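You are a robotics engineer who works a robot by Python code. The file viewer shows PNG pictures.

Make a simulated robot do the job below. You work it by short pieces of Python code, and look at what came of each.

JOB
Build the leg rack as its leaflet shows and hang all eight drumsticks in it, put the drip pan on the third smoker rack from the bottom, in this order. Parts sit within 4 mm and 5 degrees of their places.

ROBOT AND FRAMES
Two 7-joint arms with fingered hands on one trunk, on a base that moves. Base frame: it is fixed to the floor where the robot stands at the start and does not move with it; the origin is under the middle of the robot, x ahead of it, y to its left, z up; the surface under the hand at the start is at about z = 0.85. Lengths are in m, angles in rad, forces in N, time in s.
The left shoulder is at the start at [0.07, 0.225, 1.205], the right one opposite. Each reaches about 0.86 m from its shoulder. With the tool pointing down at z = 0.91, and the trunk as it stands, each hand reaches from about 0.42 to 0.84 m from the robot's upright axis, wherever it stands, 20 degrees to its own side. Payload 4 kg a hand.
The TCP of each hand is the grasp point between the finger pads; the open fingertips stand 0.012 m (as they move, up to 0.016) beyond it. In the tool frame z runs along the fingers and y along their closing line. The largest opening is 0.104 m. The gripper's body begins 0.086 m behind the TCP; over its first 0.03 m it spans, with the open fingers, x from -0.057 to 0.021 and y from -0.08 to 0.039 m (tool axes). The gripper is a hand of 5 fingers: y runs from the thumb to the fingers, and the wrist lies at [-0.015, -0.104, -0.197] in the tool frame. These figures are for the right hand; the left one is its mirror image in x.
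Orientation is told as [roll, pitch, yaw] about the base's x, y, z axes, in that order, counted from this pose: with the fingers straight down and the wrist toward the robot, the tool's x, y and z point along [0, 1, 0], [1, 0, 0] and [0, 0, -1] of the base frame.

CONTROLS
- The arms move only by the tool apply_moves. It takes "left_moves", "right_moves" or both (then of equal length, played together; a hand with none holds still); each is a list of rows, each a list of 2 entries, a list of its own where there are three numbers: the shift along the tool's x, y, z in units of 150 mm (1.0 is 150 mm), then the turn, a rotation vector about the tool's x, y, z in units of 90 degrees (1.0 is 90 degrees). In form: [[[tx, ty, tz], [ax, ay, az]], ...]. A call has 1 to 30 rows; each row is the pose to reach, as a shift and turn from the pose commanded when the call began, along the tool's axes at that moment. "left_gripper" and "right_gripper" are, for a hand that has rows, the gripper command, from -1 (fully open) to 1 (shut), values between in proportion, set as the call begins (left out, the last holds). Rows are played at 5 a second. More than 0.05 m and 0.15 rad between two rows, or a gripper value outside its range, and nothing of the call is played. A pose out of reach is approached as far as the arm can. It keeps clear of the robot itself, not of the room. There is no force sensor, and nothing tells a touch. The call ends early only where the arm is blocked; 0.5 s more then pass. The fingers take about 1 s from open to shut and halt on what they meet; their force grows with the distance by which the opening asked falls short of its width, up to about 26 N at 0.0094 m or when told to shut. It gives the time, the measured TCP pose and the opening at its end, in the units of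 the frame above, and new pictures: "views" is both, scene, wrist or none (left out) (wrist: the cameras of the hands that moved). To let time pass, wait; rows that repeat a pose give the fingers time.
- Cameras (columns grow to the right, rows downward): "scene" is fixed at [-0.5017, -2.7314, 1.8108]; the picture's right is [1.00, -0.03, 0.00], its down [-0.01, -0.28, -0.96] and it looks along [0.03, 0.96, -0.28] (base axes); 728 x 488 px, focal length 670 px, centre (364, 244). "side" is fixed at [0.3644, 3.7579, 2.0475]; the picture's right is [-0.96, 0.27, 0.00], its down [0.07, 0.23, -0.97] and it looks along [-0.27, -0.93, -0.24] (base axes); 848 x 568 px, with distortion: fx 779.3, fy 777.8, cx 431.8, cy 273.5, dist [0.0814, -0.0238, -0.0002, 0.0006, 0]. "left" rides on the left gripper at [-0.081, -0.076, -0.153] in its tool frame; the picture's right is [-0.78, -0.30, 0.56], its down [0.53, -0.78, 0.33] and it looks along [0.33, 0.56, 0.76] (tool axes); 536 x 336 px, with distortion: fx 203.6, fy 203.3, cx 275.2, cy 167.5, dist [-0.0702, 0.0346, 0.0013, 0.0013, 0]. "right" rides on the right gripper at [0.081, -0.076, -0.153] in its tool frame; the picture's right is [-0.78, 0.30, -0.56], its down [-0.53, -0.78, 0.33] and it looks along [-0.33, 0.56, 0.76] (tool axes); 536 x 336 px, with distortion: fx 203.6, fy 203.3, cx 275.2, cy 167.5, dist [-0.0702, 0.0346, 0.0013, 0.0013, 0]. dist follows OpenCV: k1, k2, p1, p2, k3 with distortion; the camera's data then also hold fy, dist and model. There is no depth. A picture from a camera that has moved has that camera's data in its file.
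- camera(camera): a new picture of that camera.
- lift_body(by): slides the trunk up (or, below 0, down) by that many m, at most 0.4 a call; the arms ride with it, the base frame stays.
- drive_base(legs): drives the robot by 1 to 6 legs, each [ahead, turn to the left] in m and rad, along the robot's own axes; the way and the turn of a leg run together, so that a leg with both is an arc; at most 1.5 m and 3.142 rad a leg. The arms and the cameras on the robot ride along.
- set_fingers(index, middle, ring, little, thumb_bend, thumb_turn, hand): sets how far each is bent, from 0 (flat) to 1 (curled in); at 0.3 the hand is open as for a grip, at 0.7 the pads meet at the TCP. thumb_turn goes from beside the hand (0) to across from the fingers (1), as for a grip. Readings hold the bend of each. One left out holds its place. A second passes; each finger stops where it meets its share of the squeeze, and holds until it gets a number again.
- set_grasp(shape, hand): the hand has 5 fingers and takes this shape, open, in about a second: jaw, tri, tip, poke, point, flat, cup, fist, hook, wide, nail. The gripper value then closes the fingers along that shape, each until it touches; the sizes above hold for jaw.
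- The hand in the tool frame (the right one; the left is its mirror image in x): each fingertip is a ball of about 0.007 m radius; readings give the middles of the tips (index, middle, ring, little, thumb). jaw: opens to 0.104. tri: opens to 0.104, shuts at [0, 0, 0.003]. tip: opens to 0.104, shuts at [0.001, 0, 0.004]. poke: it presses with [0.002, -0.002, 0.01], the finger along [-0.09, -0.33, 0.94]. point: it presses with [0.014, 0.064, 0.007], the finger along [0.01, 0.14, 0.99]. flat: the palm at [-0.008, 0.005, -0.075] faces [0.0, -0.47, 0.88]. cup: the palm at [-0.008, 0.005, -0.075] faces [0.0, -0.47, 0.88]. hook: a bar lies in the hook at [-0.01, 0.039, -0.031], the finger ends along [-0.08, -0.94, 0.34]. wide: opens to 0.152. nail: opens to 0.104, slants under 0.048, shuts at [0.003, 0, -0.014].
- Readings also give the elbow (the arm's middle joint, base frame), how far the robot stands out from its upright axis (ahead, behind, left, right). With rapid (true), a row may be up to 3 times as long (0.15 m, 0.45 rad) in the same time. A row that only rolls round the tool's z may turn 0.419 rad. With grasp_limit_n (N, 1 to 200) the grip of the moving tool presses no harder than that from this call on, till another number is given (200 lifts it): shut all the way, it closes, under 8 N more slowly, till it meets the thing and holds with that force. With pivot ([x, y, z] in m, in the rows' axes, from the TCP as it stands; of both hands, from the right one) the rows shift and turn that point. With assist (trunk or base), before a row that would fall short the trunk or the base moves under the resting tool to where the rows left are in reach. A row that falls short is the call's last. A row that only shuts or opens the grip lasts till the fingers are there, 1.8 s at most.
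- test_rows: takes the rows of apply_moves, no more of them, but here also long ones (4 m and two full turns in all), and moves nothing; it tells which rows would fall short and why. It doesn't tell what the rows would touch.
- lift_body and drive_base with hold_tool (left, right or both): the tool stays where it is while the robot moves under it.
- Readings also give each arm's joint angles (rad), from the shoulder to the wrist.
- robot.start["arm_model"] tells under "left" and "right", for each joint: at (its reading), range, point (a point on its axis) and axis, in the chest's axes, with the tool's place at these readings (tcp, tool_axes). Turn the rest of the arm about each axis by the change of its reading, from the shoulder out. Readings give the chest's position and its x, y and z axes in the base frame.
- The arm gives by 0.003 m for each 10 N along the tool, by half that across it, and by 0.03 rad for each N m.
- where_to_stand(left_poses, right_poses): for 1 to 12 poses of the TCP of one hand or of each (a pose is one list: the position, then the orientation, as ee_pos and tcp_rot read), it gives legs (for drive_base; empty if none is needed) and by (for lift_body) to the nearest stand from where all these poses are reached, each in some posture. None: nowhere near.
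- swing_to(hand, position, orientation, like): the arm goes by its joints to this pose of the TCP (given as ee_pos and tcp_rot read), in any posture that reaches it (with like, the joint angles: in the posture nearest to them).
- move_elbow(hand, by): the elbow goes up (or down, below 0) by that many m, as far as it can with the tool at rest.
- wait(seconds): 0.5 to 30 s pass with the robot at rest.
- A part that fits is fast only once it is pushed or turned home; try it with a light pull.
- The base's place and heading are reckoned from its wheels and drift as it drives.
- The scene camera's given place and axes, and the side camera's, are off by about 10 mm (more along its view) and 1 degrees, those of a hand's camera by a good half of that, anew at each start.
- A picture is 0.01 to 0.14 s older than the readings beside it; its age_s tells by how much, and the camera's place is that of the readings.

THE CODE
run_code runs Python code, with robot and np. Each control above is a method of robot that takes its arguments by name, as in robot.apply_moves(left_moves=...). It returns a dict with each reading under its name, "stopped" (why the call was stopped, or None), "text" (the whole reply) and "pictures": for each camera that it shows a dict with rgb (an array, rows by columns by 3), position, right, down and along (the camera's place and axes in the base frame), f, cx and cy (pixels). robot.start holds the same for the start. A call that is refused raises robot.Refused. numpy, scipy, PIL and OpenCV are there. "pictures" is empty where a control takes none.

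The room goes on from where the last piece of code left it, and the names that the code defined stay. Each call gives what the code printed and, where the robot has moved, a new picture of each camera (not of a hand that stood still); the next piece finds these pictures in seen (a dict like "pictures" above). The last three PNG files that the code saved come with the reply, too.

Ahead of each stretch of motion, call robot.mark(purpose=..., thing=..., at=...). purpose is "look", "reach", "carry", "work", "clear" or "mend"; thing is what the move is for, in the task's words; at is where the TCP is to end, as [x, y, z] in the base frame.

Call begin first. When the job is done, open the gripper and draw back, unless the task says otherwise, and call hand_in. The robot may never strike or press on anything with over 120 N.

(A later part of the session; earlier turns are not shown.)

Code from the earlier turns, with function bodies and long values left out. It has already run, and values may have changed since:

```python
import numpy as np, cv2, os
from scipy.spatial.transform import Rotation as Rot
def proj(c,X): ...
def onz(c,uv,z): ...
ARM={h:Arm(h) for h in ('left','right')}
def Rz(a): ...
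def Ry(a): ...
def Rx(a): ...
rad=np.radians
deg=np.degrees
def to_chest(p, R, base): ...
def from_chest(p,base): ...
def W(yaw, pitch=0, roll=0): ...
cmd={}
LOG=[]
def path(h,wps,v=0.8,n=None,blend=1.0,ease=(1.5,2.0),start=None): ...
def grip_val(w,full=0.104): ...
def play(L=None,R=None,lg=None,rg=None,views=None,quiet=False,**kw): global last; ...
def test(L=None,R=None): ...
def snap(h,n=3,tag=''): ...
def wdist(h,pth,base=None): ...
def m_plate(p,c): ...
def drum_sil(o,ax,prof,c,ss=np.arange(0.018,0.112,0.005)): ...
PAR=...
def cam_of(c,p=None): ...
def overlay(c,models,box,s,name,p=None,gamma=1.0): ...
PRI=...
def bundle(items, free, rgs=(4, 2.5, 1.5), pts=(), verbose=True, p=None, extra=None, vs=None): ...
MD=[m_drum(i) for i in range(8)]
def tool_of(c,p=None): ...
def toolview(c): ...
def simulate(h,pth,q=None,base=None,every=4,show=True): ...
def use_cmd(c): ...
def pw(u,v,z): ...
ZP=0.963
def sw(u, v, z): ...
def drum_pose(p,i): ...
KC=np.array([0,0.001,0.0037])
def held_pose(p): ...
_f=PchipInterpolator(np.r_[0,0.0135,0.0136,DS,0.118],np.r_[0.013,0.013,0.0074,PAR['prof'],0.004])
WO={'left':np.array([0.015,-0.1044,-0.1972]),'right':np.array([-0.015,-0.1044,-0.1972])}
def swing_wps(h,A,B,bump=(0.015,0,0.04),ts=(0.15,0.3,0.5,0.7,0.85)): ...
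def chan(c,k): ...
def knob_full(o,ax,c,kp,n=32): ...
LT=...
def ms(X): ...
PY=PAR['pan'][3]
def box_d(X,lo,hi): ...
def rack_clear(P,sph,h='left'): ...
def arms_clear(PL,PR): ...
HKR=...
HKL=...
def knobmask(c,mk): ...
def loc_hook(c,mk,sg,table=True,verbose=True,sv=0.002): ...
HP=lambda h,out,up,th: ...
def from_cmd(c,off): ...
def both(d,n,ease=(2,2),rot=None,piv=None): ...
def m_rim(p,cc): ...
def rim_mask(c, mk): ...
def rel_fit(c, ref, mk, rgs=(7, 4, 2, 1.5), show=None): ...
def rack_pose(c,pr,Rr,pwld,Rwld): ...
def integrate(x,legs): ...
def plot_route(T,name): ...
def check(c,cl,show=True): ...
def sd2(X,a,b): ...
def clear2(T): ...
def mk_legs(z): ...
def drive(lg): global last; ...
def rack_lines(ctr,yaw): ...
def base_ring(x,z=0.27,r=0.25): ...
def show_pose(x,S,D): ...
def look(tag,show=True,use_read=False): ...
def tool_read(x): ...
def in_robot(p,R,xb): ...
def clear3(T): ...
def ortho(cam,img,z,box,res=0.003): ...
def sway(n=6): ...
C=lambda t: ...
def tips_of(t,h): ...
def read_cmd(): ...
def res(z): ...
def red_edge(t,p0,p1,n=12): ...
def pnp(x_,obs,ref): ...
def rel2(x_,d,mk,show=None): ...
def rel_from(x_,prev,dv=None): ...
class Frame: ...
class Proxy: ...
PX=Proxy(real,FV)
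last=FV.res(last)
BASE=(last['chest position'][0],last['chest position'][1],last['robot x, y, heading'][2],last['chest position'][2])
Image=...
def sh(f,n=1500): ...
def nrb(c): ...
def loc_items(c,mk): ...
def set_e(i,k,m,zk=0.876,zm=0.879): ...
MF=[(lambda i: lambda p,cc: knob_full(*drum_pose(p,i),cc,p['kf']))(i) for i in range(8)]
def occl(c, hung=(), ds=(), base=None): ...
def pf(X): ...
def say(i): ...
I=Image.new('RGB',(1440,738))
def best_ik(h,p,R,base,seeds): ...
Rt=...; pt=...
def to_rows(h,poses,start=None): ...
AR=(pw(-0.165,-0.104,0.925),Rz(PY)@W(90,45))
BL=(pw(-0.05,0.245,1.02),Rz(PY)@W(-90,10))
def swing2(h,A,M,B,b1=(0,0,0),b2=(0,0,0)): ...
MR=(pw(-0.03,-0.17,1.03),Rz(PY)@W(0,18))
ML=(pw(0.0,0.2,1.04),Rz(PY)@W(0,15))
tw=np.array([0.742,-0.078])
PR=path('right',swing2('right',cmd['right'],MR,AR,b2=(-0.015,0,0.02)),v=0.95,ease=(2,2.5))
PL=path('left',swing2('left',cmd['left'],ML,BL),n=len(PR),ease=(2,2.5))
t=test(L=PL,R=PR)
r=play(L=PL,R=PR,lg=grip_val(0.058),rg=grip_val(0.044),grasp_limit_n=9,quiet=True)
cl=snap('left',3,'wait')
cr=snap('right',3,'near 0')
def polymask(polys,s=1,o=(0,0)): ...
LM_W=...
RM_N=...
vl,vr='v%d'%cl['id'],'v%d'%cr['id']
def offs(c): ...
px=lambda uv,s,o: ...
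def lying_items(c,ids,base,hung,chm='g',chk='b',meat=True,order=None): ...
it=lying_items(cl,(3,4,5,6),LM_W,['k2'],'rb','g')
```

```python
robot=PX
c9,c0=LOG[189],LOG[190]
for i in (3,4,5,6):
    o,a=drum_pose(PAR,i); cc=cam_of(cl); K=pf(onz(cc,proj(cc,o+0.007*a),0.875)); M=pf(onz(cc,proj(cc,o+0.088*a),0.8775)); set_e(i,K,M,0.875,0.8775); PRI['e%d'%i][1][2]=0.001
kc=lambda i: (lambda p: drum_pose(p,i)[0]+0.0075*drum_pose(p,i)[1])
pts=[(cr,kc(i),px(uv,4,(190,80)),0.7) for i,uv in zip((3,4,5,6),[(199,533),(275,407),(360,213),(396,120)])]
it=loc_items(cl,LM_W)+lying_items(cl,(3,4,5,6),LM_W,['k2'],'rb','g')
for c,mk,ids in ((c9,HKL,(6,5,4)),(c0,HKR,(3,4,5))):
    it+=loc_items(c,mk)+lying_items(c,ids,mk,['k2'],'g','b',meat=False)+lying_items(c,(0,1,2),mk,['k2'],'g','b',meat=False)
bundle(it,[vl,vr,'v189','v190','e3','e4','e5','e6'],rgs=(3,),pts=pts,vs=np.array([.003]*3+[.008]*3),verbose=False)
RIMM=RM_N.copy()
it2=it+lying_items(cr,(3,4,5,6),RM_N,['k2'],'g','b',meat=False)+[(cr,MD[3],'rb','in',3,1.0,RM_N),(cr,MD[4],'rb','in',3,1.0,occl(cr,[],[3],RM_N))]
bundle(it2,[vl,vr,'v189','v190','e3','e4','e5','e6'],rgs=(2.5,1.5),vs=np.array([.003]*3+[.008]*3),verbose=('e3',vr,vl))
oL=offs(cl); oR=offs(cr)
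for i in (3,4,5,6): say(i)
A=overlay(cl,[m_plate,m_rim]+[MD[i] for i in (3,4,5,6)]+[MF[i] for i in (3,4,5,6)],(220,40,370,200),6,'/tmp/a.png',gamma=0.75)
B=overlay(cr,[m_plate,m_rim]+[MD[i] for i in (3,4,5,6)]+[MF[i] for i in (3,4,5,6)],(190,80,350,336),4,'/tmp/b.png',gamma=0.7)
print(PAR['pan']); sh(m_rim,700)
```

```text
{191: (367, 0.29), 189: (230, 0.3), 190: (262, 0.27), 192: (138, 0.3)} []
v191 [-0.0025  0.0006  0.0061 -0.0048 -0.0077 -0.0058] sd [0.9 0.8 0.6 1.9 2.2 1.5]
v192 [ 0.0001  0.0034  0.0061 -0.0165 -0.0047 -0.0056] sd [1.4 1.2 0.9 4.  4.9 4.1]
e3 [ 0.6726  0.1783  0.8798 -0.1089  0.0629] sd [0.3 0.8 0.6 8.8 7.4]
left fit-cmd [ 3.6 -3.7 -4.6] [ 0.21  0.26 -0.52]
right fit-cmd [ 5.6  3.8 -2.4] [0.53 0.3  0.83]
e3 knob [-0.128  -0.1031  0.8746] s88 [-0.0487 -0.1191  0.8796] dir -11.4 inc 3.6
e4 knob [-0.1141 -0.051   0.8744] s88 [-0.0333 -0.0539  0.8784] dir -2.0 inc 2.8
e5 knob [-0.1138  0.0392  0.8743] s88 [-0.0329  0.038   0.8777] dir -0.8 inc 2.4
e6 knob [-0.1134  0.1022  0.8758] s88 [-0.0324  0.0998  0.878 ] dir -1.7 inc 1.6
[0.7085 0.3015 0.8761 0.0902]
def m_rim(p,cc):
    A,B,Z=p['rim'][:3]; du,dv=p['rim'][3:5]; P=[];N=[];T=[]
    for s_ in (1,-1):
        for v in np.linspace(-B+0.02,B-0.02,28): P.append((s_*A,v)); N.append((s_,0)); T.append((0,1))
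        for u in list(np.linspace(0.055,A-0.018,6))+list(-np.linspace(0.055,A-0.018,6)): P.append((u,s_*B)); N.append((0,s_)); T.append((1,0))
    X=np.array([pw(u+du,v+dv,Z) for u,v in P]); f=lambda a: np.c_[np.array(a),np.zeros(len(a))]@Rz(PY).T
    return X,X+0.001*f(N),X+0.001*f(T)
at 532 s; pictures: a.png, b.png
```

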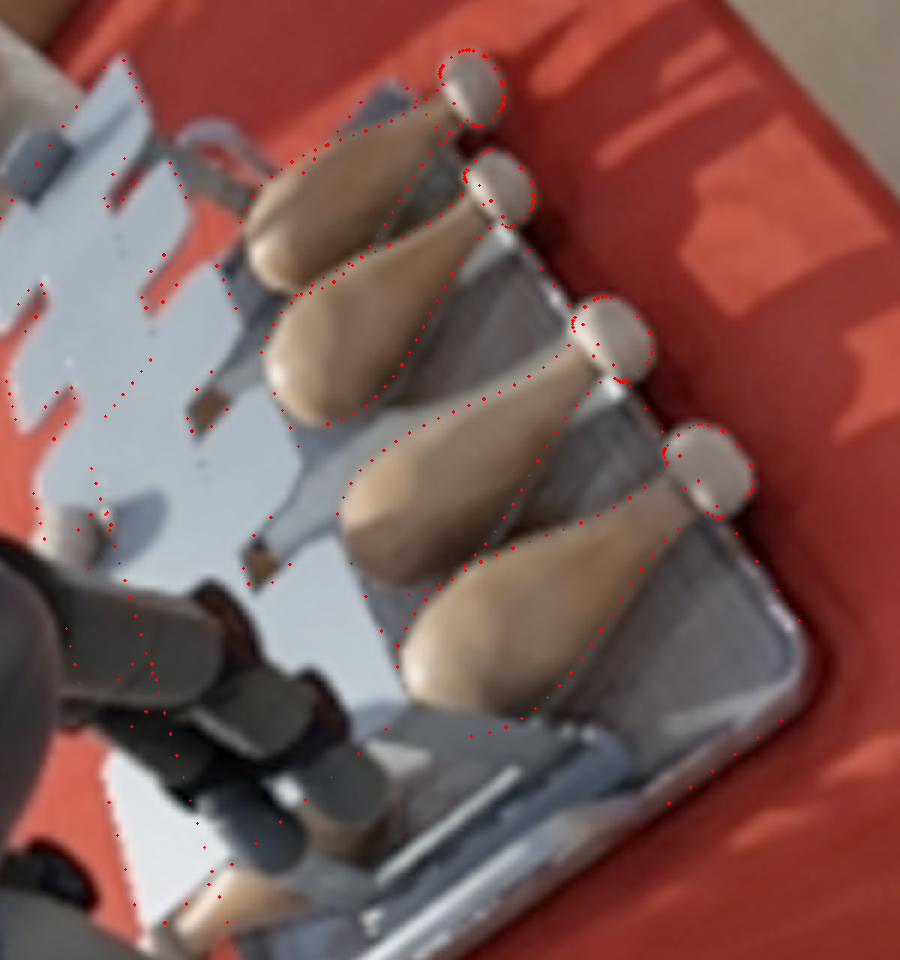

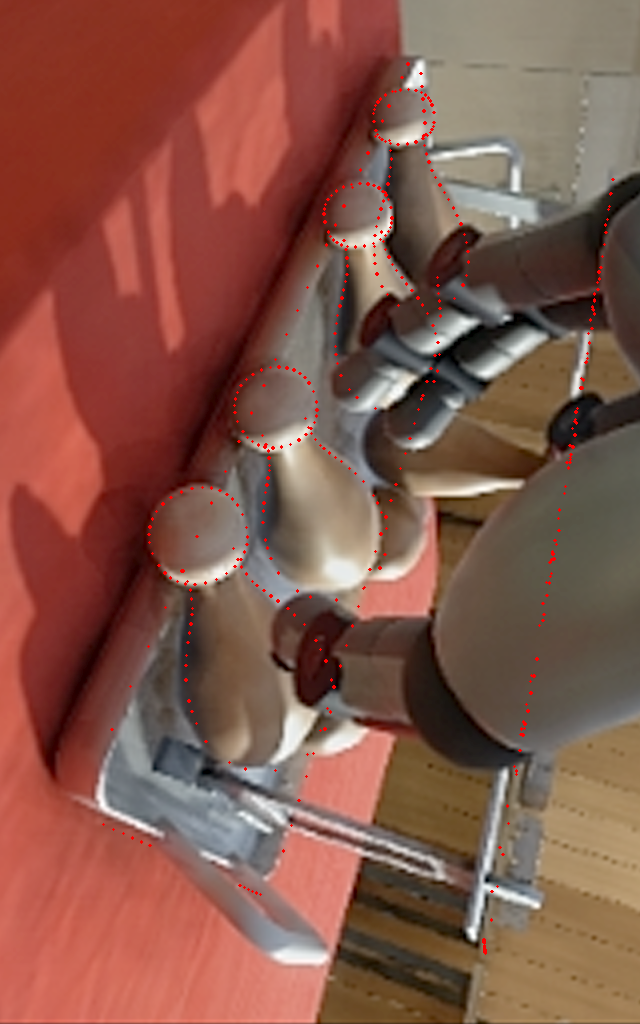

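```python
robot=PX
print(PAR['rim'])
def lie_grip(i,off,sk=0.009,rel=20,roll=5,back=0.0):
    o,a=drum_pose(PAR,i); y=np.cross([0,0,1.],a); y/=np.linalg.norm(y); R=np.c_[np.cross(y,a),y,a]
    R=Rot.from_rotvec(y*rad(rel)).as_matrix()@R; R=Rot.from_rotvec(a*rad(roll)).as_matrix()@R
    return (o+sk*a-R@KC-off-back*R[:,2],R)
RT=lambda w:[((0.0092,w,0.0042),0.007),((-0.0094,w,0.0042),0.007),((0,-w,0.0027),0.0075),((0.009,w+0.012,-0.018),0.009),((-0.009,w+0.012,-0.018),0.009),((0,-w-0.011,-0.018),0.01),((0.01,w+0.018,-0.04),0.011),((-0.009,w+0.018,-0.04),0.011),((0.005,-0.05,-0.06),0.018),((-0.045,0.03,-0.045),0.013),((-0.046,0.025,-0.075),0.013),((-0.037,-0.009,-0.062),0.009),((-0.015,-0.02,-0.095),0.04),((-0.015,-0.05,-0.13),0.043),((0.081,-0.076,-0.153),0.03),((0.045,-0.076,-0.153),0.03),((-0.015,-0.104,-0.197),0.05)]
def near_clear(P,w,ds=(),off=np.zeros(3),h='right',sph=None):
    sph=sph or RT(w); x=np.array([s_[0] for s_ in sph])*([1,1,1] if h=='right' else [-1,1,1]); r=np.array([s_[1] for s_ in sph]); out=[]
    for p,R in P:
        X=p+off+x@R.T; L=pf(X)
        tab=box_d(L,(-0.2,-0.6,0.3),(0.5,0.19,0.852)); rim=box_d(L,(-0.1075,-0.17,0.85),(0.1075,0.17,0.867))
        pl=np.minimum.reduce([box_d(L,(-0.05,-0.166,0.96),(0.05,0.166,0.9635)),box_d(L*[1,1,1],(-0.047,0.14,0.85),(0.047,0.156,0.96)),box_d(L,(-0.047,-0.156,0.85),(0.047,-0.14,0.96)),box_d(L,(-0.017,0.144,0.96),(0.017,0.152,0.982)),box_d(L,(-0.017,-0.152,0.96),(0.017,-0.144,0.982))])
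        dd=np.ones(len(X))
        for i in ds:
            o,a=drum_pose(PAR,i) if not isinstance(i,str) else (sw(PAR[i][0],PAR[i][1],ZP+0.0136),np.array([0,0,-1.]))
            s=(X-o)@a; rr=np.linalg.norm(X-o-s[:,None]*a,axis=1); ss=np.arange(0.001,0.1181,0.001); dd=np.minimum(dd,np.hypot(s[:,None]-ss,np.maximum(0,rr[:,None]-np.nan_to_num(_f(ss)))).min(1))
        out.append([(d-r).min() for d in (tab,rim,pl,dd)])
    return (np.array(out)*1000).round(0).astype(int)
g=lie_grip(3,oR); pre=lie_grip(3,oR,back=0.028); print(pf(g[0]).round(4),(g[1].T@Rz(PY)).round(2))
PR=path('right',[pre],v=0.7,ease=(1.5,2.5)); print(near_clear(PR+[g],0.029,[4],oR))
for i in (4,5,6): print(i,near_clear([lie_grip(i,oR)],0.026,[j for j in (4,5,6) if j>i],oR),near_clear([lie_grip(i,oR)],0.0175,[],oR))
t=test(R=PR); print(t[:80]); assert 'every row' in t
robot.mark(purpose='reach',thing='fallen drumstick, near right',at=list(map(float,pre[0])))
r=play(R=PR,quiet=True); print(r['time_s'],r['stopped'],r['right_joint angles'],r['right_elbow'])
cl=snap('left',3,'wait'); cl['id']=len(LOG)-1; use_cmd(cl); PAR['v%d'%cl['id']]=PAR[vl].copy()
cr=snap('right',3,'pre 3'); cr['id']=len(LOG)-1; from_cmd(cr,oR)
def m_tips(c,off):
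    X=c['cmd'][0]+off+c['tips'][[0,1,4]]@c['cmd'][1].T
    def f(p,cc):
        out=[]
        for x in X:
            d=x-cc['position']; e1=np.cross(d,[0,0,1.]); e1/=np.linalg.norm(e1); e2=np.cross(d,e1); e2/=np.linalg.norm(e2); t=np.arange(16)*np.pi/8
            out.append(x+0.007*(np.cos(t)[:,None]*e1+np.sin(t)[:,None]*e2))
        return [np.vstack(out)]
    return f
A=overlay(cl,[m_plate,m_rim,m_tips(cr,oR)]+[MF[i] for i in (3,4,5,6)],(260,10,350,100),10,'/tmp/a.png',gamma=0.7)
B=overlay(cr,[m_plate,m_rim,m_tips(cr,oR)]+[MD[i] for i in (3,4,)]+[MF[i] for i in (3,4,5,6)],(190,80,350,300),4.5,'/tmp/b.png',gamma=0.7)
```

```text
[ 0.1099  0.1711  0.8648  0.002  -0.001 ]
[-0.1353 -0.1077  0.878 ] [[-0.26  0.14 -0.96]
 [ 0.19  0.98  0.09]
 [ 0.95 -0.16 -0.28]]
[[ 52  63  99  43]
 [ 46  57  99  39]
 [ 39  52 101  34]
 [ 33  47 102  30]
 [ 27  42 104  27]
 [ 22  38 105  24]
 [ 18  36 105  22]
 [ 17  36 105  22]
 [  9   8  79   5]]
4 [[ 9 -1 84 33]] [[  8  -1  85 950]]
5 [[ 9 -1 85 11]] [[  8  -1  85 950]]
6 [[ 10  -1  55 950]] [[  9  -1  57 950]]
every row is in reach
right fingertips at the last pose, as now bent (base frame
533.7 None [0.623, 0.705, -2.101, 1.899, -1.258, -1.285, 0.752] [0.4413, -0.1506, 1.1209]
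at 534 s; pictures: scene, right, side, a.png, b.png
```

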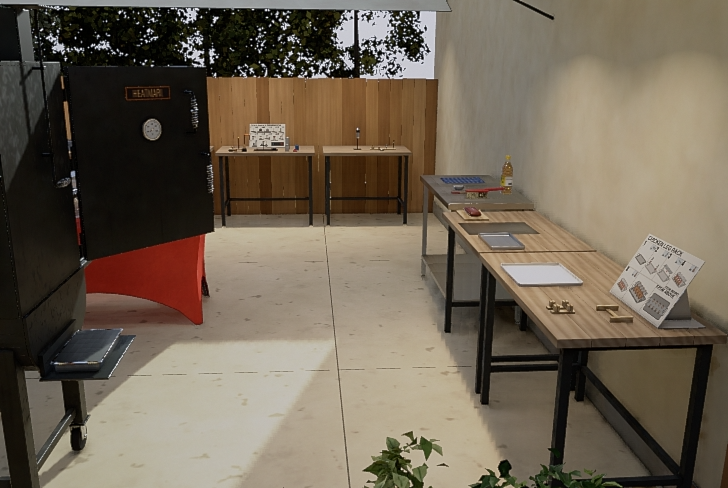

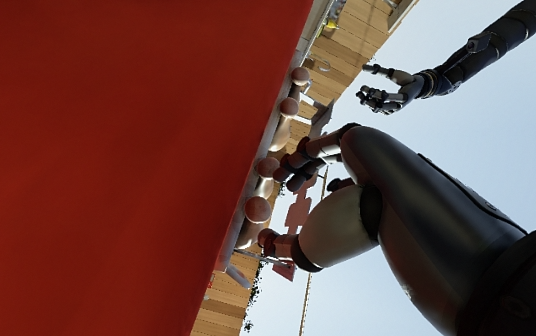

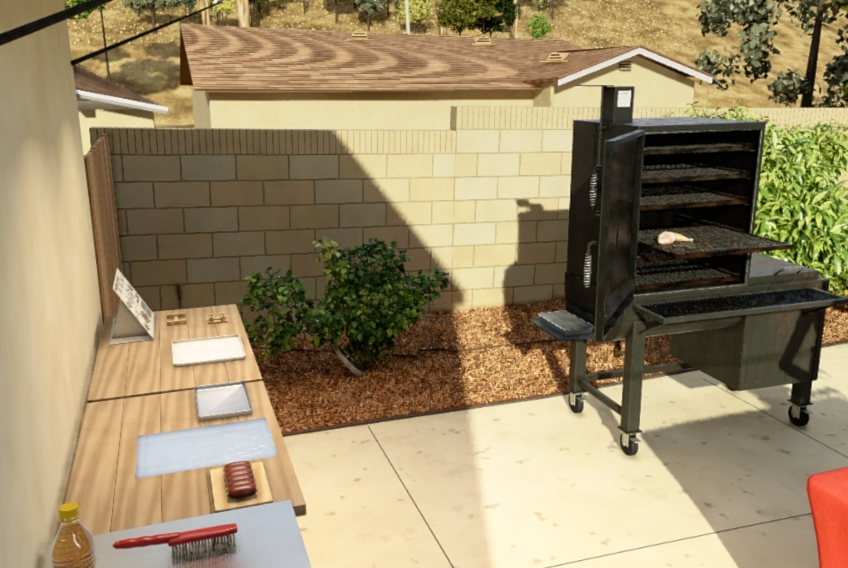

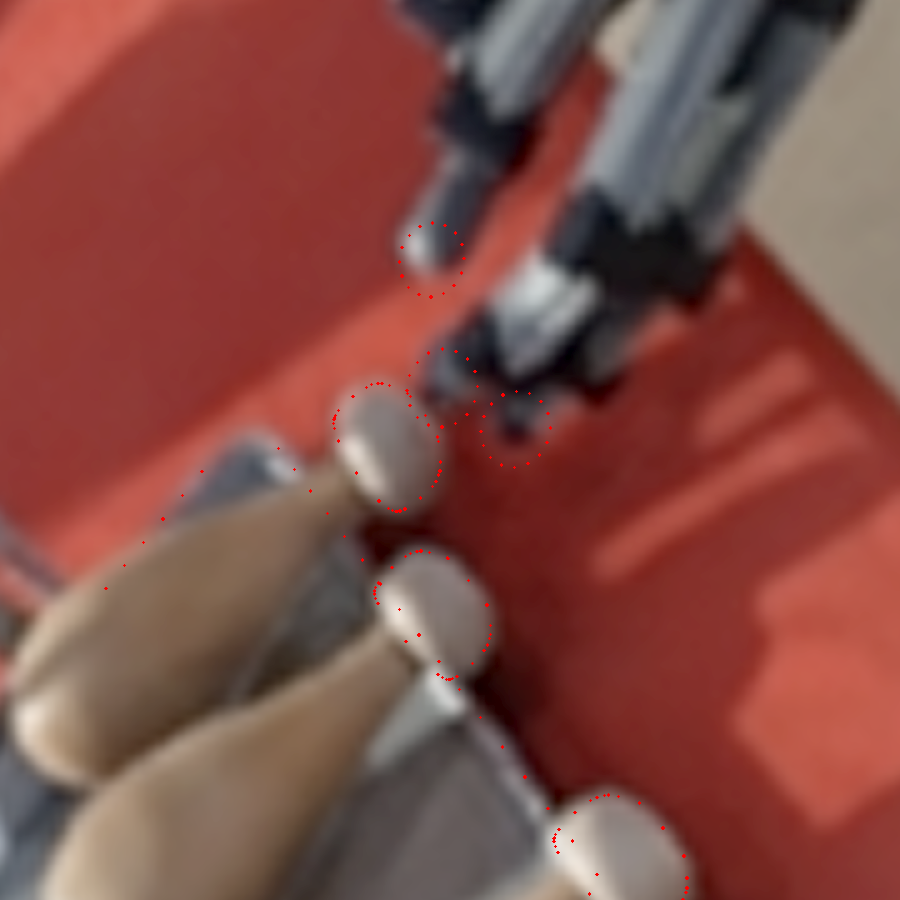

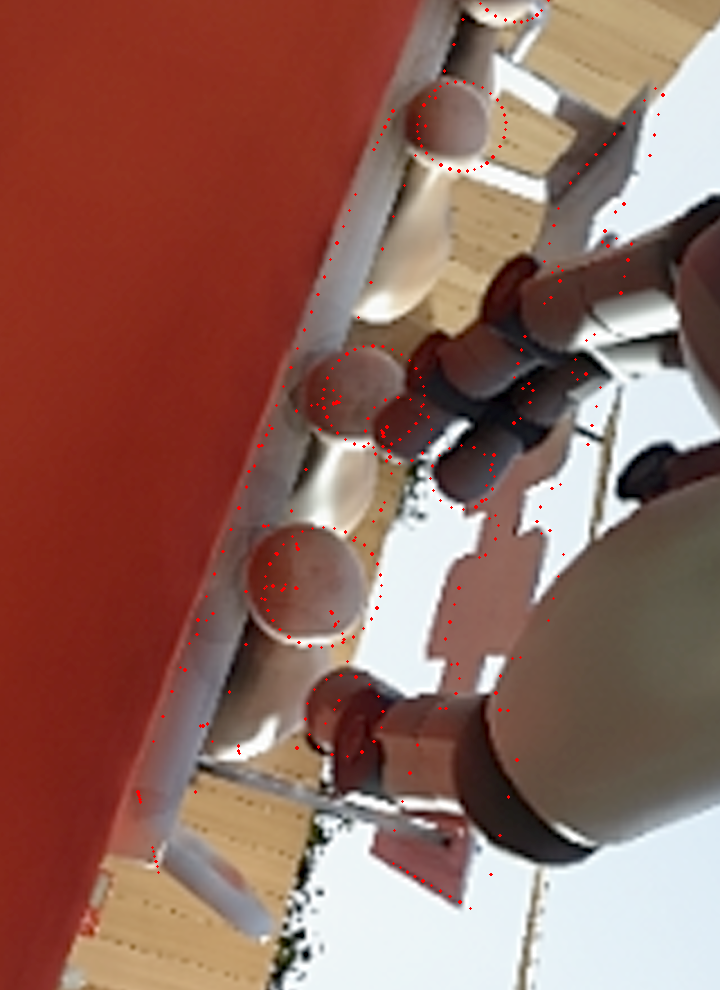

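```python
robot=PX
vr='v%d'%cr['id']
def tipw(c,k): return lambda p: (lambda t: t[0]+t[1]@c['tips'][k])(tool_of(c,p))
def m_plateU(p,cc): return [x-[0,0,0.0015] for x in m_plate(p,cc)]
pts=[(cr,kc(i),px(uv,4.5,(190,80)),0.5) for i,uv in zip((3,4,5),[(305,585),(354,394),(449,122)])]
ptl=[(cl,tipw(cr,k),px(uv,10,(260,10)),0.5) for k,uv in ((4,(428,240)),(1,(452,372)),(0,(523,410)))]
bundle([(cr,m_plateU,'b','out',15,0.8,RM_N)],[vr],rgs=(4,2),pts=pts+ptl,vs=np.array([.004]*3+[.012]*3))
oR=offs(cr)
bundle([(cr,m_plateU,'b','out',15,0.8,RM_N),(cr,MF[3],'r','any',2,0.5,RM_N),(cr,MF[4],'r','any',2,0.5,RM_N),(cr,MF[5],'r','any',2,0.5,RM_N)],[vr],rgs=(1.5,),pts=pts+ptl,vs=np.array([.004]*3+[.012]*3))
oR=offs(cr); pt,Rt=tool_of(cr); print('knob in tool',(Rt.T@(kc(3)(PAR)-pt)*1000).round(1))
A=overlay(cl,[m_plate,m_rim,m_tips(cr,oR)]+[MF[i] for i in (3,4,5,6)],(280,20,340,80),10,None,gamma=0.7)
B=overlay(cr,[m_plateU,m_rim,m_tips(cr,oR)]+[MD[i] for i in (3,4,)]+[MF[i] for i in (3,4,5,6)],(200,80,350,290),4.5,None,gamma=0.7)
I=Image.new('RGB',(1280,945)); I.paste(A,(0,0)); I.paste(B,(600,0)); I.save('/tmp/a.png')
```

```text
{194: (27, 0.18)} [array([-0.1, -0.1]), array([0.8, 0.3]), array([-0.2,  0.9]), array([0.3, 0.1]), array([-1.1, -0.3]), array([-0.8,  0.2])]
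v194 [ 0.0028 -0.0009 -0.0011  0.0051 -0.0055  0.0052] sd [0.9 1.  0.6 3.7 3.1 3.1]
right fit-cmd [3.2 4.5 1.1] [-0.05 -0.48 -0.2 ]
Traceback (most recent call last):
  File "code249", line 9, in <module>
    bundle([(cr,m_plateU,'b','out',15,0.8,RM_N),(cr,MF[3],'r','any',2,0.5,RM_N),(cr,MF[4],'r','any',2,0.5,RM_N),(cr,MF[5],'r','any',2,0.5,RM_N)],[vr],rgs=(1.5,),pts=pts+ptl,vs=np.array([.004]*3+[.012]*3))
    ~~~~~~^^^^^^^^^^^^^^^^^^^^^^^^^^^^^^^^^^^^^^^^^^^^^^^^^^^^^^^^^^^^^^^^^^^^^^^^^^^^^^^^^^^^^^^^^^^^^^^^^^^^^^^^^^^^^^^^^^^^^^^^^^^^^^^^^^^^^^^^^^^^^^^^^^^^^^^^^^^^^^^^^^^^^^^^^^^^^^^^^^^^^^^^^^^^^^^^^^
  File "code19", line 26, in bundle
    cc=cam_of(c,p); A,Bn,T=m(p,cc); i,uv,n=find(cc,chan(c,ch),A,Bn,kind,rg,thr,mask,T)
                                                   ~~~~^^^^^^
  File "code142", line 8, in chan
    return _chan0(c,k)
  File "code18", line 15, in chan
    c[key]={'g':I.mean(2),'b':I[...,2],'rb':400*(I[...,0]-I[...,2])/s,'rg':900*(I[...,0]-I[...,1])/s}[k]
           ~~~~~~~~~~~~~~~~~~~~~~~~~~~~~~~~~~~~~~~~~~~~~~~~~~~~~~~~~~~~~~~~~~~~~~~~~~~~~~~~~~~~~~~~~~^^^
KeyError: 'r'
at 534 s; pictures: none, as the robot has not moved
```

```python
robot=PX
_chan1=chan
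def chan(c,k):
    if 'ch_'+k not in c:
        I=c['rgb'].astype(np.float32)
        if k=='r': c['ch_r']=I[...,0]
        elif k=='gr': c['ch_gr']=I[...,1]
        elif k=='nrb': c['ch_nrb']=-_chan1(c,'rb')
        else: return _chan1(c,k)
    return c['ch_'+k]
bundle([(cr,m_plateU,'b','out',15,0.8,RM_N),(cr,MF[3],'g','any',2,0.5,RM_N),(cr,MF[4],'g','any',2,0.5,RM_N),(cr,MF[5],'g','any',2,0.5,RM_N)],[vr],rgs=(1.5,),pts=pts+ptl,vs=np.array([.004]*3+[.012]*3))
oR=offs(cr); pt,Rt=tool_of(cr); print('knob in tool',(Rt.T@(kc(3)(PAR)-pt)*1000).round(1))
A=overlay(cl,[m_plate,m_rim,m_tips(cr,oR)]+[MF[i] for i in (3,4,5,6)],(280,20,340,80),10,None,gamma=0.7)
B=overlay(cr,[m_plateU,m_rim,m_tips(cr,oR)]+[MD[i] for i in (3,4,)]+[MF[i] for i in (3,4,5,6)],(200,80,350,290),4.5,None,gamma=0.7)
I=Image.new('RGB',(1280,945)); I.paste(A,(0,0)); I.paste(B,(600,0)); I.save('/tmp/a.png')
sh(held_pose); sh(toolview); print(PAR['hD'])
```

```text
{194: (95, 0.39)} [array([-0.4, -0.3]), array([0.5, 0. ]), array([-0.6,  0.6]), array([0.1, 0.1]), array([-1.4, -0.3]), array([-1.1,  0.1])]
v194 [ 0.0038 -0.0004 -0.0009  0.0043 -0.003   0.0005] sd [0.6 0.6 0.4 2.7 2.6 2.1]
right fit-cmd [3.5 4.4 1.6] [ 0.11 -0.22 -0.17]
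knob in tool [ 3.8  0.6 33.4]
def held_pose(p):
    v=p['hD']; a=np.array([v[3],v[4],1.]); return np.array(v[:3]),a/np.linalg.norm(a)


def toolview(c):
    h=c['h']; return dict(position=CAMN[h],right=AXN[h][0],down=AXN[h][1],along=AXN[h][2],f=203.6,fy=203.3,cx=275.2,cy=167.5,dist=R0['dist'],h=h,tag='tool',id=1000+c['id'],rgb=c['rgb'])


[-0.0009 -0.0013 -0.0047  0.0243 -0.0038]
at 534 s; pictures: a.png
```

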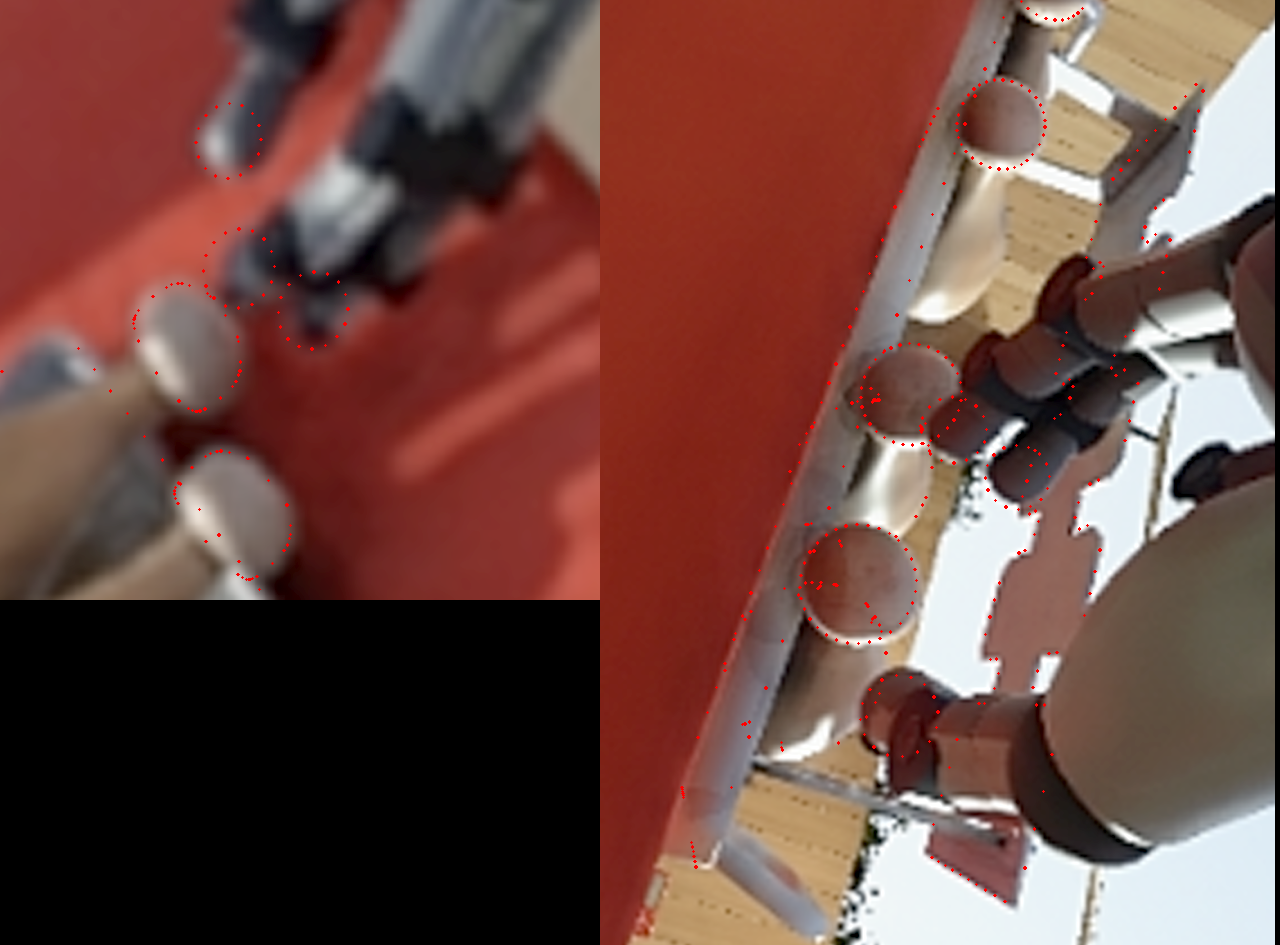

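```python
robot=PX
oR=Rz(PY)@np.array([0.003,0.0044,0.0014])
g=lie_grip(3,oR); PR=path('right',[(g[0]-0.012*g[1][:,2],g[1]),g],n=4,ease=(1.5,2.5)); print(near_clear(PR,0.028,[4],oR).min(0))
robot.mark(purpose='reach',thing='fallen drumstick, near right',at=list(map(float,g[0])))
r=play(R=PR,rg=grip_val(0.040),grasp_limit_n=9,quiet=True)
r=play(R=[g],rg=1.0,quiet=True); t=np.array(r['right_fingertips']); print(r['time_s'],t[[0,1,4]].tolist(),'span',round((t[0,1]+t[1,1])/2-t[4,1],4))
def two(tag,off):
    cl=snap('left',3,tag); cl['id']=len(LOG)-1; use_cmd(cl); PAR['v%d'%cl['id']]=PAR[vl].copy()
    cr=snap('right',3,tag); cr['id']=len(LOG)-1; from_cmd(cr,off); return cl,cr
cl,cr=two('grip 3',oR)
def duo(A,B,name='/tmp/a.png'):
    I=Image.new('RGB',(A.width+B.width,max(A.height,B.height))); I.paste(A,(0,0)); I.paste(B,(A.width,0)); I.save(name)
duo(overlay(cl,[m_tips(cr,oR),MD[3]]+[MF[i] for i in (3,4)],(255,25,325,100),10,None,gamma=0.7),overlay(cr,[m_plateU,m_tips(cr,oR)]+[MF[i] for i in (3,4,5,6)],(220,150,320,260),7,None,gamma=0.7))
```

```text
[ 9  8 78  6]
536.4 [[0.0078, 0.0164, 0.0038], [-0.0094, 0.0175, 0.0044], [0.0003, -0.0202, 0.0031]] span 0.0372
at 536 s; pictures: scene, right, side, a.png
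```

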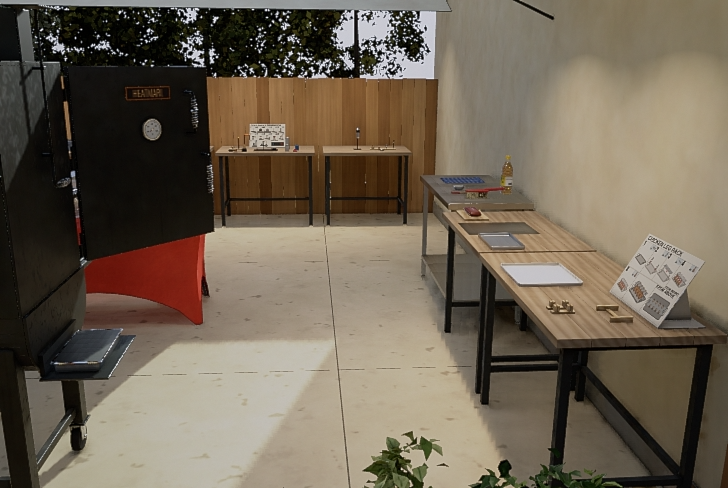

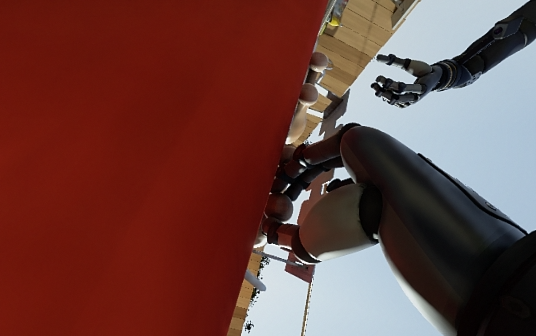

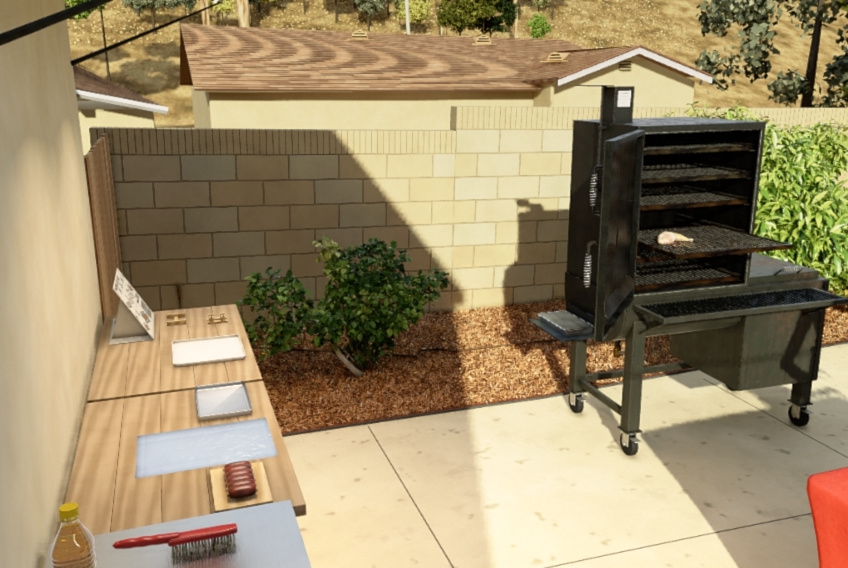

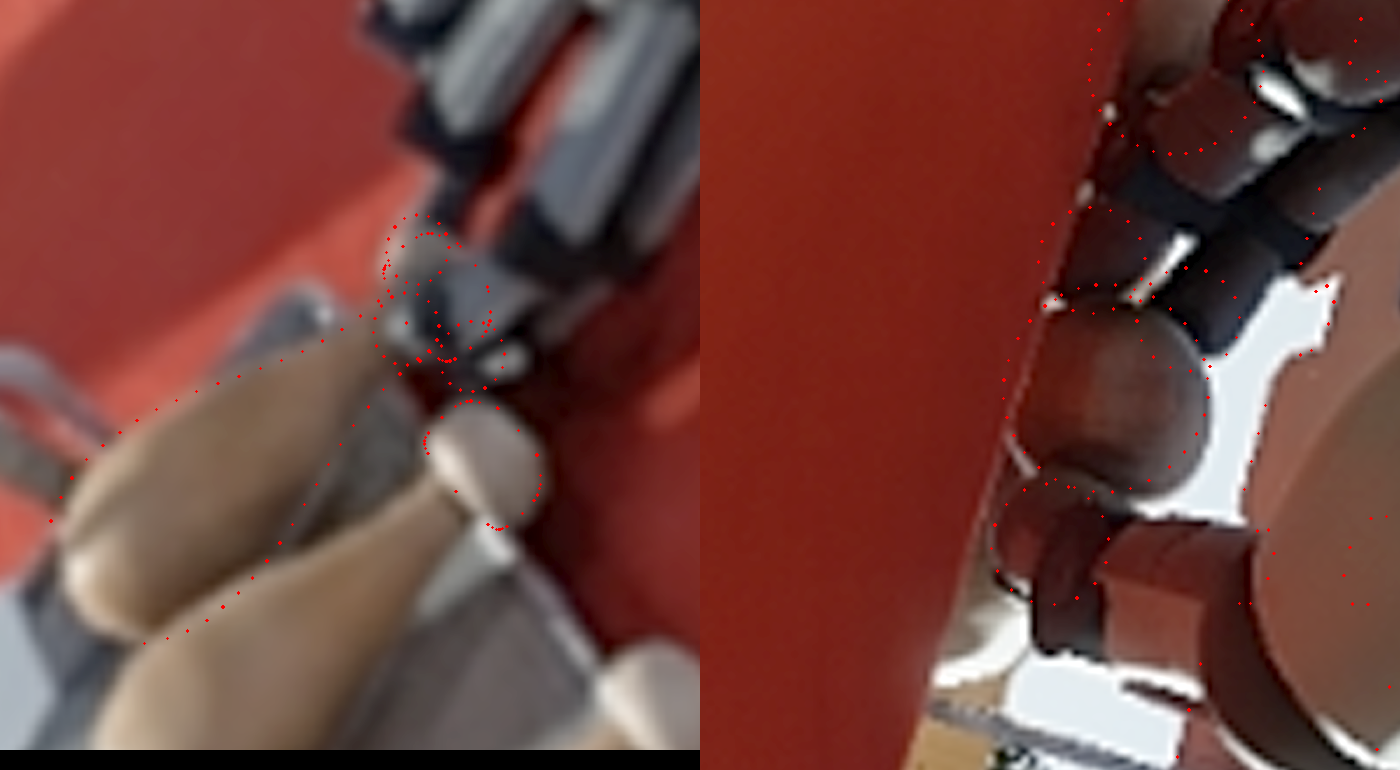

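```python
robot=PX
def held_from_world(i,c,off):
    o,a=drum_pose(PAR,i); p,R=c['cmd']; at=R.T@a; t=c['tips']; cy=(t[0,1]+t[1,1])/2; yc=t[4,1]+(cy-t[4,1])*19/35.7; xc=(t[0,0]+t[1,0])/2
    ot=R.T@(o-p-off); s=(0.0038-ot[2])/at[2]; X=ot+s*at; print('tips at s',round(s*1000,1),'axis there',(X*1000).round(1),'by tips',round(xc*1000,1),round(yc*1000,1))
    PAR['hD']=np.array([*(np.array([xc,yc,0.0038])-s*at),at[0]/at[2],at[1]/at[2]])
held_from_world(3,cr,oR)
SS=np.arange(0.06,0.1181,0.0005); RRs=np.nan_to_num(_f(SS))
def stand_up(M1,off0,off1,n=16,psi1=0.0,tilt_v=0.0,s_end=0.024,early=0.0):
    o,a=held_pose(PAR); p,R=cmd['right']; Q=Rz(PY); aw=Q.T@R@a; e0=-np.arcsin(aw[2]); ps0=np.arctan2(aw[1],aw[0]); M0=pf(p+off0+R@(o+0.088*a))
    sup=lambda e: ((SS-0.088)*np.sin(e)+RRs*np.cos(e)).max(); wps=[]
    zend=ZP+s_end-0.088; fl=0.8545
    for t in np.linspace(0,1,13)[1:]:
        e=e0+(np.pi/2-e0)*t; ps=ps0+(psi1-ps0)*min(1,t*1.5); Rq=Q@Rx(tilt_v*t)@Rz(ps)@Ry(e-e0)@Rz(-ps0)@Q.T@R
        z=fl+sup(e)+(M0[2]-fl-sup(e0))*(1-t)+np.interp(t,[0,0.25,0.55,0.8,1],[0,0.002,0.004,0.008,zend-fl-sup(np.pi/2)])
        tv=min(1,t*(1+early)); M=pw(M0[0]+(M1[0]-M0[0])*t,M0[1]+(M1[1]-M0[1])*tv,z)
        wps.append((M-Rq@(o+0.088*a)-(off0*(1-t)+off1*t),Rq))
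    return path('right',wps,n=n,ease=(3,3),blend=0.5)
def held_clear(P,ds,off=np.zeros(3)):
    o,a=held_pose(PAR); ss=np.arange(0.001,0.1181,0.002); rr=np.nan_to_num(_f(ss)); out=[]
    for p,R in P:
        X=p+off+(o+ss[:,None]*a)@R.T; L=pf(X); aw=R@a; dd=1
        for i in ds:
            o2,a2=drum_pose(PAR,i) if not isinstance(i,str) else (sw(PAR[i][0],PAR[i][1],ZP+0.0136),np.array([0,0,-1.]))
            ang=np.arange(16)*np.pi/8; e1=np.cross(aw,[0.1,1,0.2]); e1/=np.linalg.norm(e1); e2=np.cross(aw,e1)
            Y=(X[:,None,:]+rr[:,None,None]*(np.cos(ang)[:,None]*e1+np.sin(ang)[:,None]*e2)).reshape(-1,3); s=(Y-o2)@a2; r2=np.linalg.norm(Y-o2-s[:,None]*a2,axis=1)
            dd=min(dd,np.hypot(np.maximum(0,np.maximum(-s,s-0.118)),0).__add__(r2-np.nan_to_num(_f(np.clip(s,0,0.1179)))).min())
        ang=np.arange(16)*np.pi/8; e1=np.cross(aw,[0.1,1,0.2]); e1/=np.linalg.norm(e1); e2=np.cross(aw,e1)
        Y=pf((X[:,None,:]+rr[:,None,None]*(np.cos(ang)[:,None]*e1+np.sin(ang)[:,None]*e2)).reshape(-1,3)); Ya=np.c_[np.abs(Y[:,:2]),Y[:,2]]
        out.append([Y[:,2].min()-0.8545,box_d(Ya,(0.103,0,0.85),(0.108,0.17,0.867)).min(),box_d(Ya,(0,0,0.96),(0.05,0.166,0.963)).min(),box_d(Ya,(0,0.142,0.85),(0.047,0.156,0.96)).min(),dd])
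    return (np.array(out)*1000).round(0).astype(int)
oR1=Rz(PY)@np.array([0.0,0.003,-0.002])
PR=stand_up((-0.068,-0.099),oR,oR1,n=17)
print(held_clear(PR,[4],(oR+oR1)/2).T); print(near_clear(PR,0.018,[4],oR1).T); print(wdist('right',PR).round(2)); print(test(R=PR)[:60]); q=simulate('right',PR,base=BASE)
o,a=held_pose(PAR); print(PR[-1][1]@a, pf(PR[-1][0]))
```

```text
tips at s 9.1 axis there [-0.   1.   3.8] by tips -0.8 -0.4
[[ 2  2  2  3  4  4  4  5  5  6  7  9 10 13 15 17 17]
 [ 1  4  9 13 17 20 23 24 25 26 25 25 24 24 23 23 23]
 [58 58 57 56 54 52 49 46 43 39 35 30 24 18 13 10  9]
 [ 0  0  0  1  3  5  7  9 11 13 16 18 20 22 24 25 25]
 [24 23 22 20 19 17 16 15 13 12 11 10 10  9  9  9  9]]
[[  7  12  21  31  42  52  62  72  81  89  97 104 109 112 114 115 116]
 [ 14  15  20  27  35  43  52  60  67  75  82  89  94  97  99 100 101]
 [ 81  82  82  80  72  65  59  52  47  43  36  28  21  15  10   8   7]
 [ 17  18  19  22  27  34  41  48  56  63  69  72  73  73  73  73  73]]
[0.42 0.41 0.38 0.36 0.34 0.33 0.32 0.32 0.33 0.35 0.37 0.39 0.42 0.44 0.47 0.48 0.49]
every row is in reach
right fingertips at the last pose, as 
0 [ 0.67  0.71 -2.09  1.84 -1.23 -1.22  0.83] dq 0.02 e 0.0 elb [ 0.45 -0.15  1.13]
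4 [ 0.91  0.89 -2.09  2.14 -0.79 -0.87  0.78] dq 0.16 e 0.0 elb [ 0.47 -0.19  1.2 ]
8 [ 1.45  0.9  -2.26  2.18  0.06 -0.42  0.64] dq 0.23 e 0.0 elb [ 0.52 -0.19  1.3 ]
12 [ 1.77  0.65 -2.44  1.86 -0.66  0.31  1.96] dq 0.2 e 0.0 elb [ 0.56 -0.13  1.38]
16 [ 1.66  0.58 -2.29  1.54 -0.47  0.74  1.97] dq 0.03 e 0.0 elb [ 0.58 -0.1   1.35]
[ 0. -0. -1.] [-0.0674 -0.1016  0.9837]
at 536 s; pictures: scene, side
```

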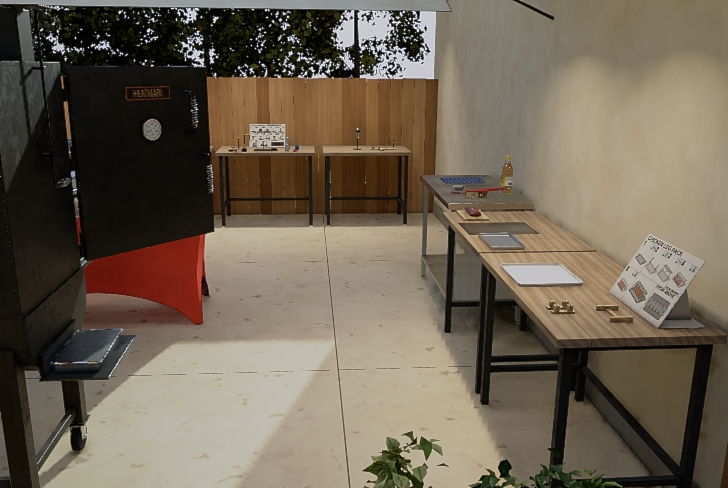

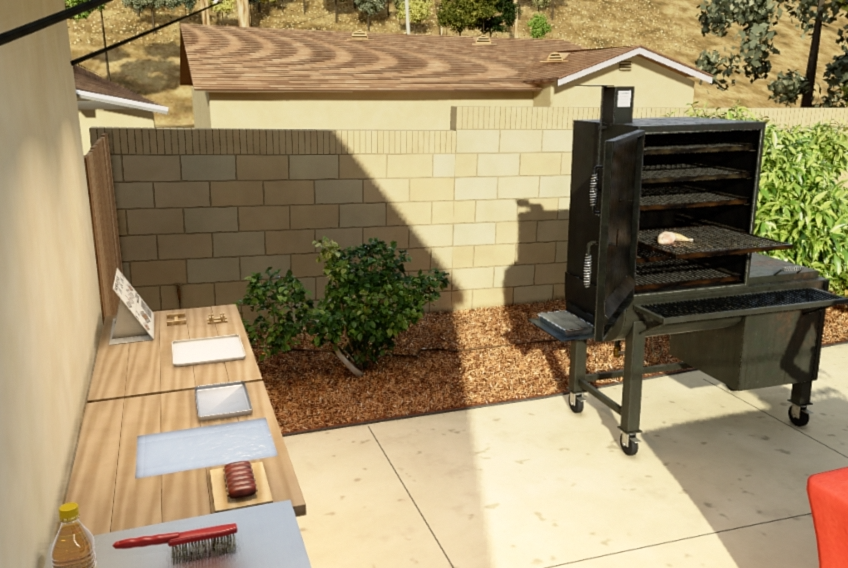

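```python
robot=PX
def stand_up(M1,off0,off1,n=16,psi1=0.0,tilt_v=0.0,s_end=0.024,early=0.0,twist=0.0,tw0=0.1,tw1=0.8):
    o,a=held_pose(PAR); p,R=cmd['right']; Q=Rz(PY); aw=Q.T@R@a; e0=-np.arcsin(aw[2]); ps0=np.arctan2(aw[1],aw[0]); M0=pf(p+off0+R@(o+0.088*a))
    sup=lambda e: ((SS-0.088)*np.sin(e)+RRs*np.cos(e)).max(); wps=[]
    zend=ZP+s_end-0.088; fl=0.8545
    for t in np.linspace(0,1,13)[1:]:
        e=e0+(np.pi/2-e0)*t; ps=ps0+(psi1-ps0)*min(1,t*1.5); Rq=Q@Rx(tilt_v*t)@Rz(ps)@Ry(e-e0)@Rz(-ps0)@Q.T@R@Rot.from_rotvec(a*rad(twist)*np.clip((t-tw0)/(tw1-tw0),0,1)).as_matrix()
        z=fl+sup(e)+(M0[2]-fl-sup(e0))*(1-t)+np.interp(t,[0,0.25,0.55,0.8,1],[0,0.002,0.004,0.008,zend-fl-sup(np.pi/2)])
        tv=min(1,t*(1+early)); M=pw(M0[0]+(M1[0]-M0[0])*t,M0[1]+(M1[1]-M0[1])*tv,z)
        wps.append((M-Rq@(o+0.088*a)-(off0*(1-t)+off1*t),Rq))
    return path('right',wps,n=n,ease=(3,3),blend=0.5)
def qtrack(h,P,q=None,base=None):
    base=base or BASE; a=ARM[h]; q=np.array(last[h+'_joint angles'] if q is None else q); Q=[];E=[];EL=[]
    for p,R in P:
        q,e=a.ik(*to_chest(p,R,base),q,marg=0.02); Q.append(q); E.append(e); EL.append(from_chest(a.fk(q,True)[2][3],base))
    return np.array(Q),np.array(E),np.array(EL)
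for tw in (0,20,35,50):
    PR=stand_up((-0.068,-0.099),oR,oR1,n=17,twist=tw,tw0=0.15,tw1=0.9); Q,E,EL=qtrack('right',PR)
    print(tw,'q6',Q[::2,5].round(2),'maxdq',np.abs(np.diff(Q,axis=0)).max().round(2),'end',Q[-1].round(2),EL[-1].round(2),'w',wdist('right',PR).min().round(3),near_clear(PR,0.018,[4],oR1).min(0))
```

```text
0 q6 [-1.22 -1.09 -0.87 -0.65 -0.42 -0.1   0.31  0.63  0.74] maxdq 1.31 end [ 1.66  0.58 -2.29  1.54 -0.47  0.74  1.97] [ 0.58 -0.1   1.35] w 0.323 [ 7 14  7 17]
20 q6 [-1.22 -1.08 -0.87 -0.65 -0.43 -0.21  0.02  0.27  0.38] maxdq 0.69 end [ 1.81  0.56 -2.55  1.72 -0.07  0.38  1.88] [ 0.58 -0.1   1.4 ] w 0.326 [ 7 14  4 17]
35 q6 [-1.22 -1.08 -0.87 -0.65 -0.46 -0.3  -0.19  0.02  0.13] maxdq 0.61 end [ 1.82  0.64 -2.55  1.85 -0.14  0.13  2.1 ] [ 0.56 -0.12  1.4 ] w 0.328 [ 7 14  4 17]
50 q6 [-1.22 -1.07 -0.86 -0.67 -0.5  -0.4  -0.38 -0.3  -0.19] maxdq 0.19 end [ 1.74  0.75 -2.42  1.97  0.63 -0.19  1.43] [ 0.55 -0.15  1.37] w 0.331 [ 7 14  4 17]
at 536 s; pictures: none, as the robot has not moved
```

```python
robot=PX
PR=stand_up((-0.068,-0.099),oR,oR1,n=18,twist=45,tw0=0.15,tw1=0.9)
t=test(R=PR); assert 'every row' in t,t
robot.mark(purpose='carry',thing='fallen drumstick, near right',at=list(map(float,PR[-1][0])))
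r=play(R=PR,quiet=True); t=np.array(r['right_fingertips']); print(r['time_s'],r['stopped'],t[[0,1,4]].tolist(),'span',round((t[0,1]+t[1,1])/2-t[4,1],4),r['right_joint angles'],r['right_elbow'])
cl,cr=two('up 3',oR1)
def m_held(c,off=None,knob=False):
    def f(p,cc):
        pt,Rt=tool_of(c,p); o,a=held_pose(p)
        return knob_full(pt+Rt@o,Rt@a,cc,p['kf']) if knob else drum_sil(pt+Rt@o,Rt@a,p['prof'],cc)
    return f
duo(overlay(cl,[m_plate,m_tips(cr,oR1),m_held(cr),m_held(cr,knob=True)],(205,25,325,135),7,None,gamma=0.7),overlay(cr,[m_plate,m_held(cr),m_held(cr,knob=True)],(170,110,330,280),5,None,gamma=0.8))
```

```text
540.4 None [[0.0074, 0.0153, 0.0041], [-0.0085, 0.0163, 0.0036], [0.0004, -0.0192, 0.0028]] span 0.035 [1.796, 0.689, -2.505, 1.934, 0.635, -0.077, 1.415] [0.557, -0.1398, 1.3911]
at 540 s; pictures: scene, right, side, a.png
```

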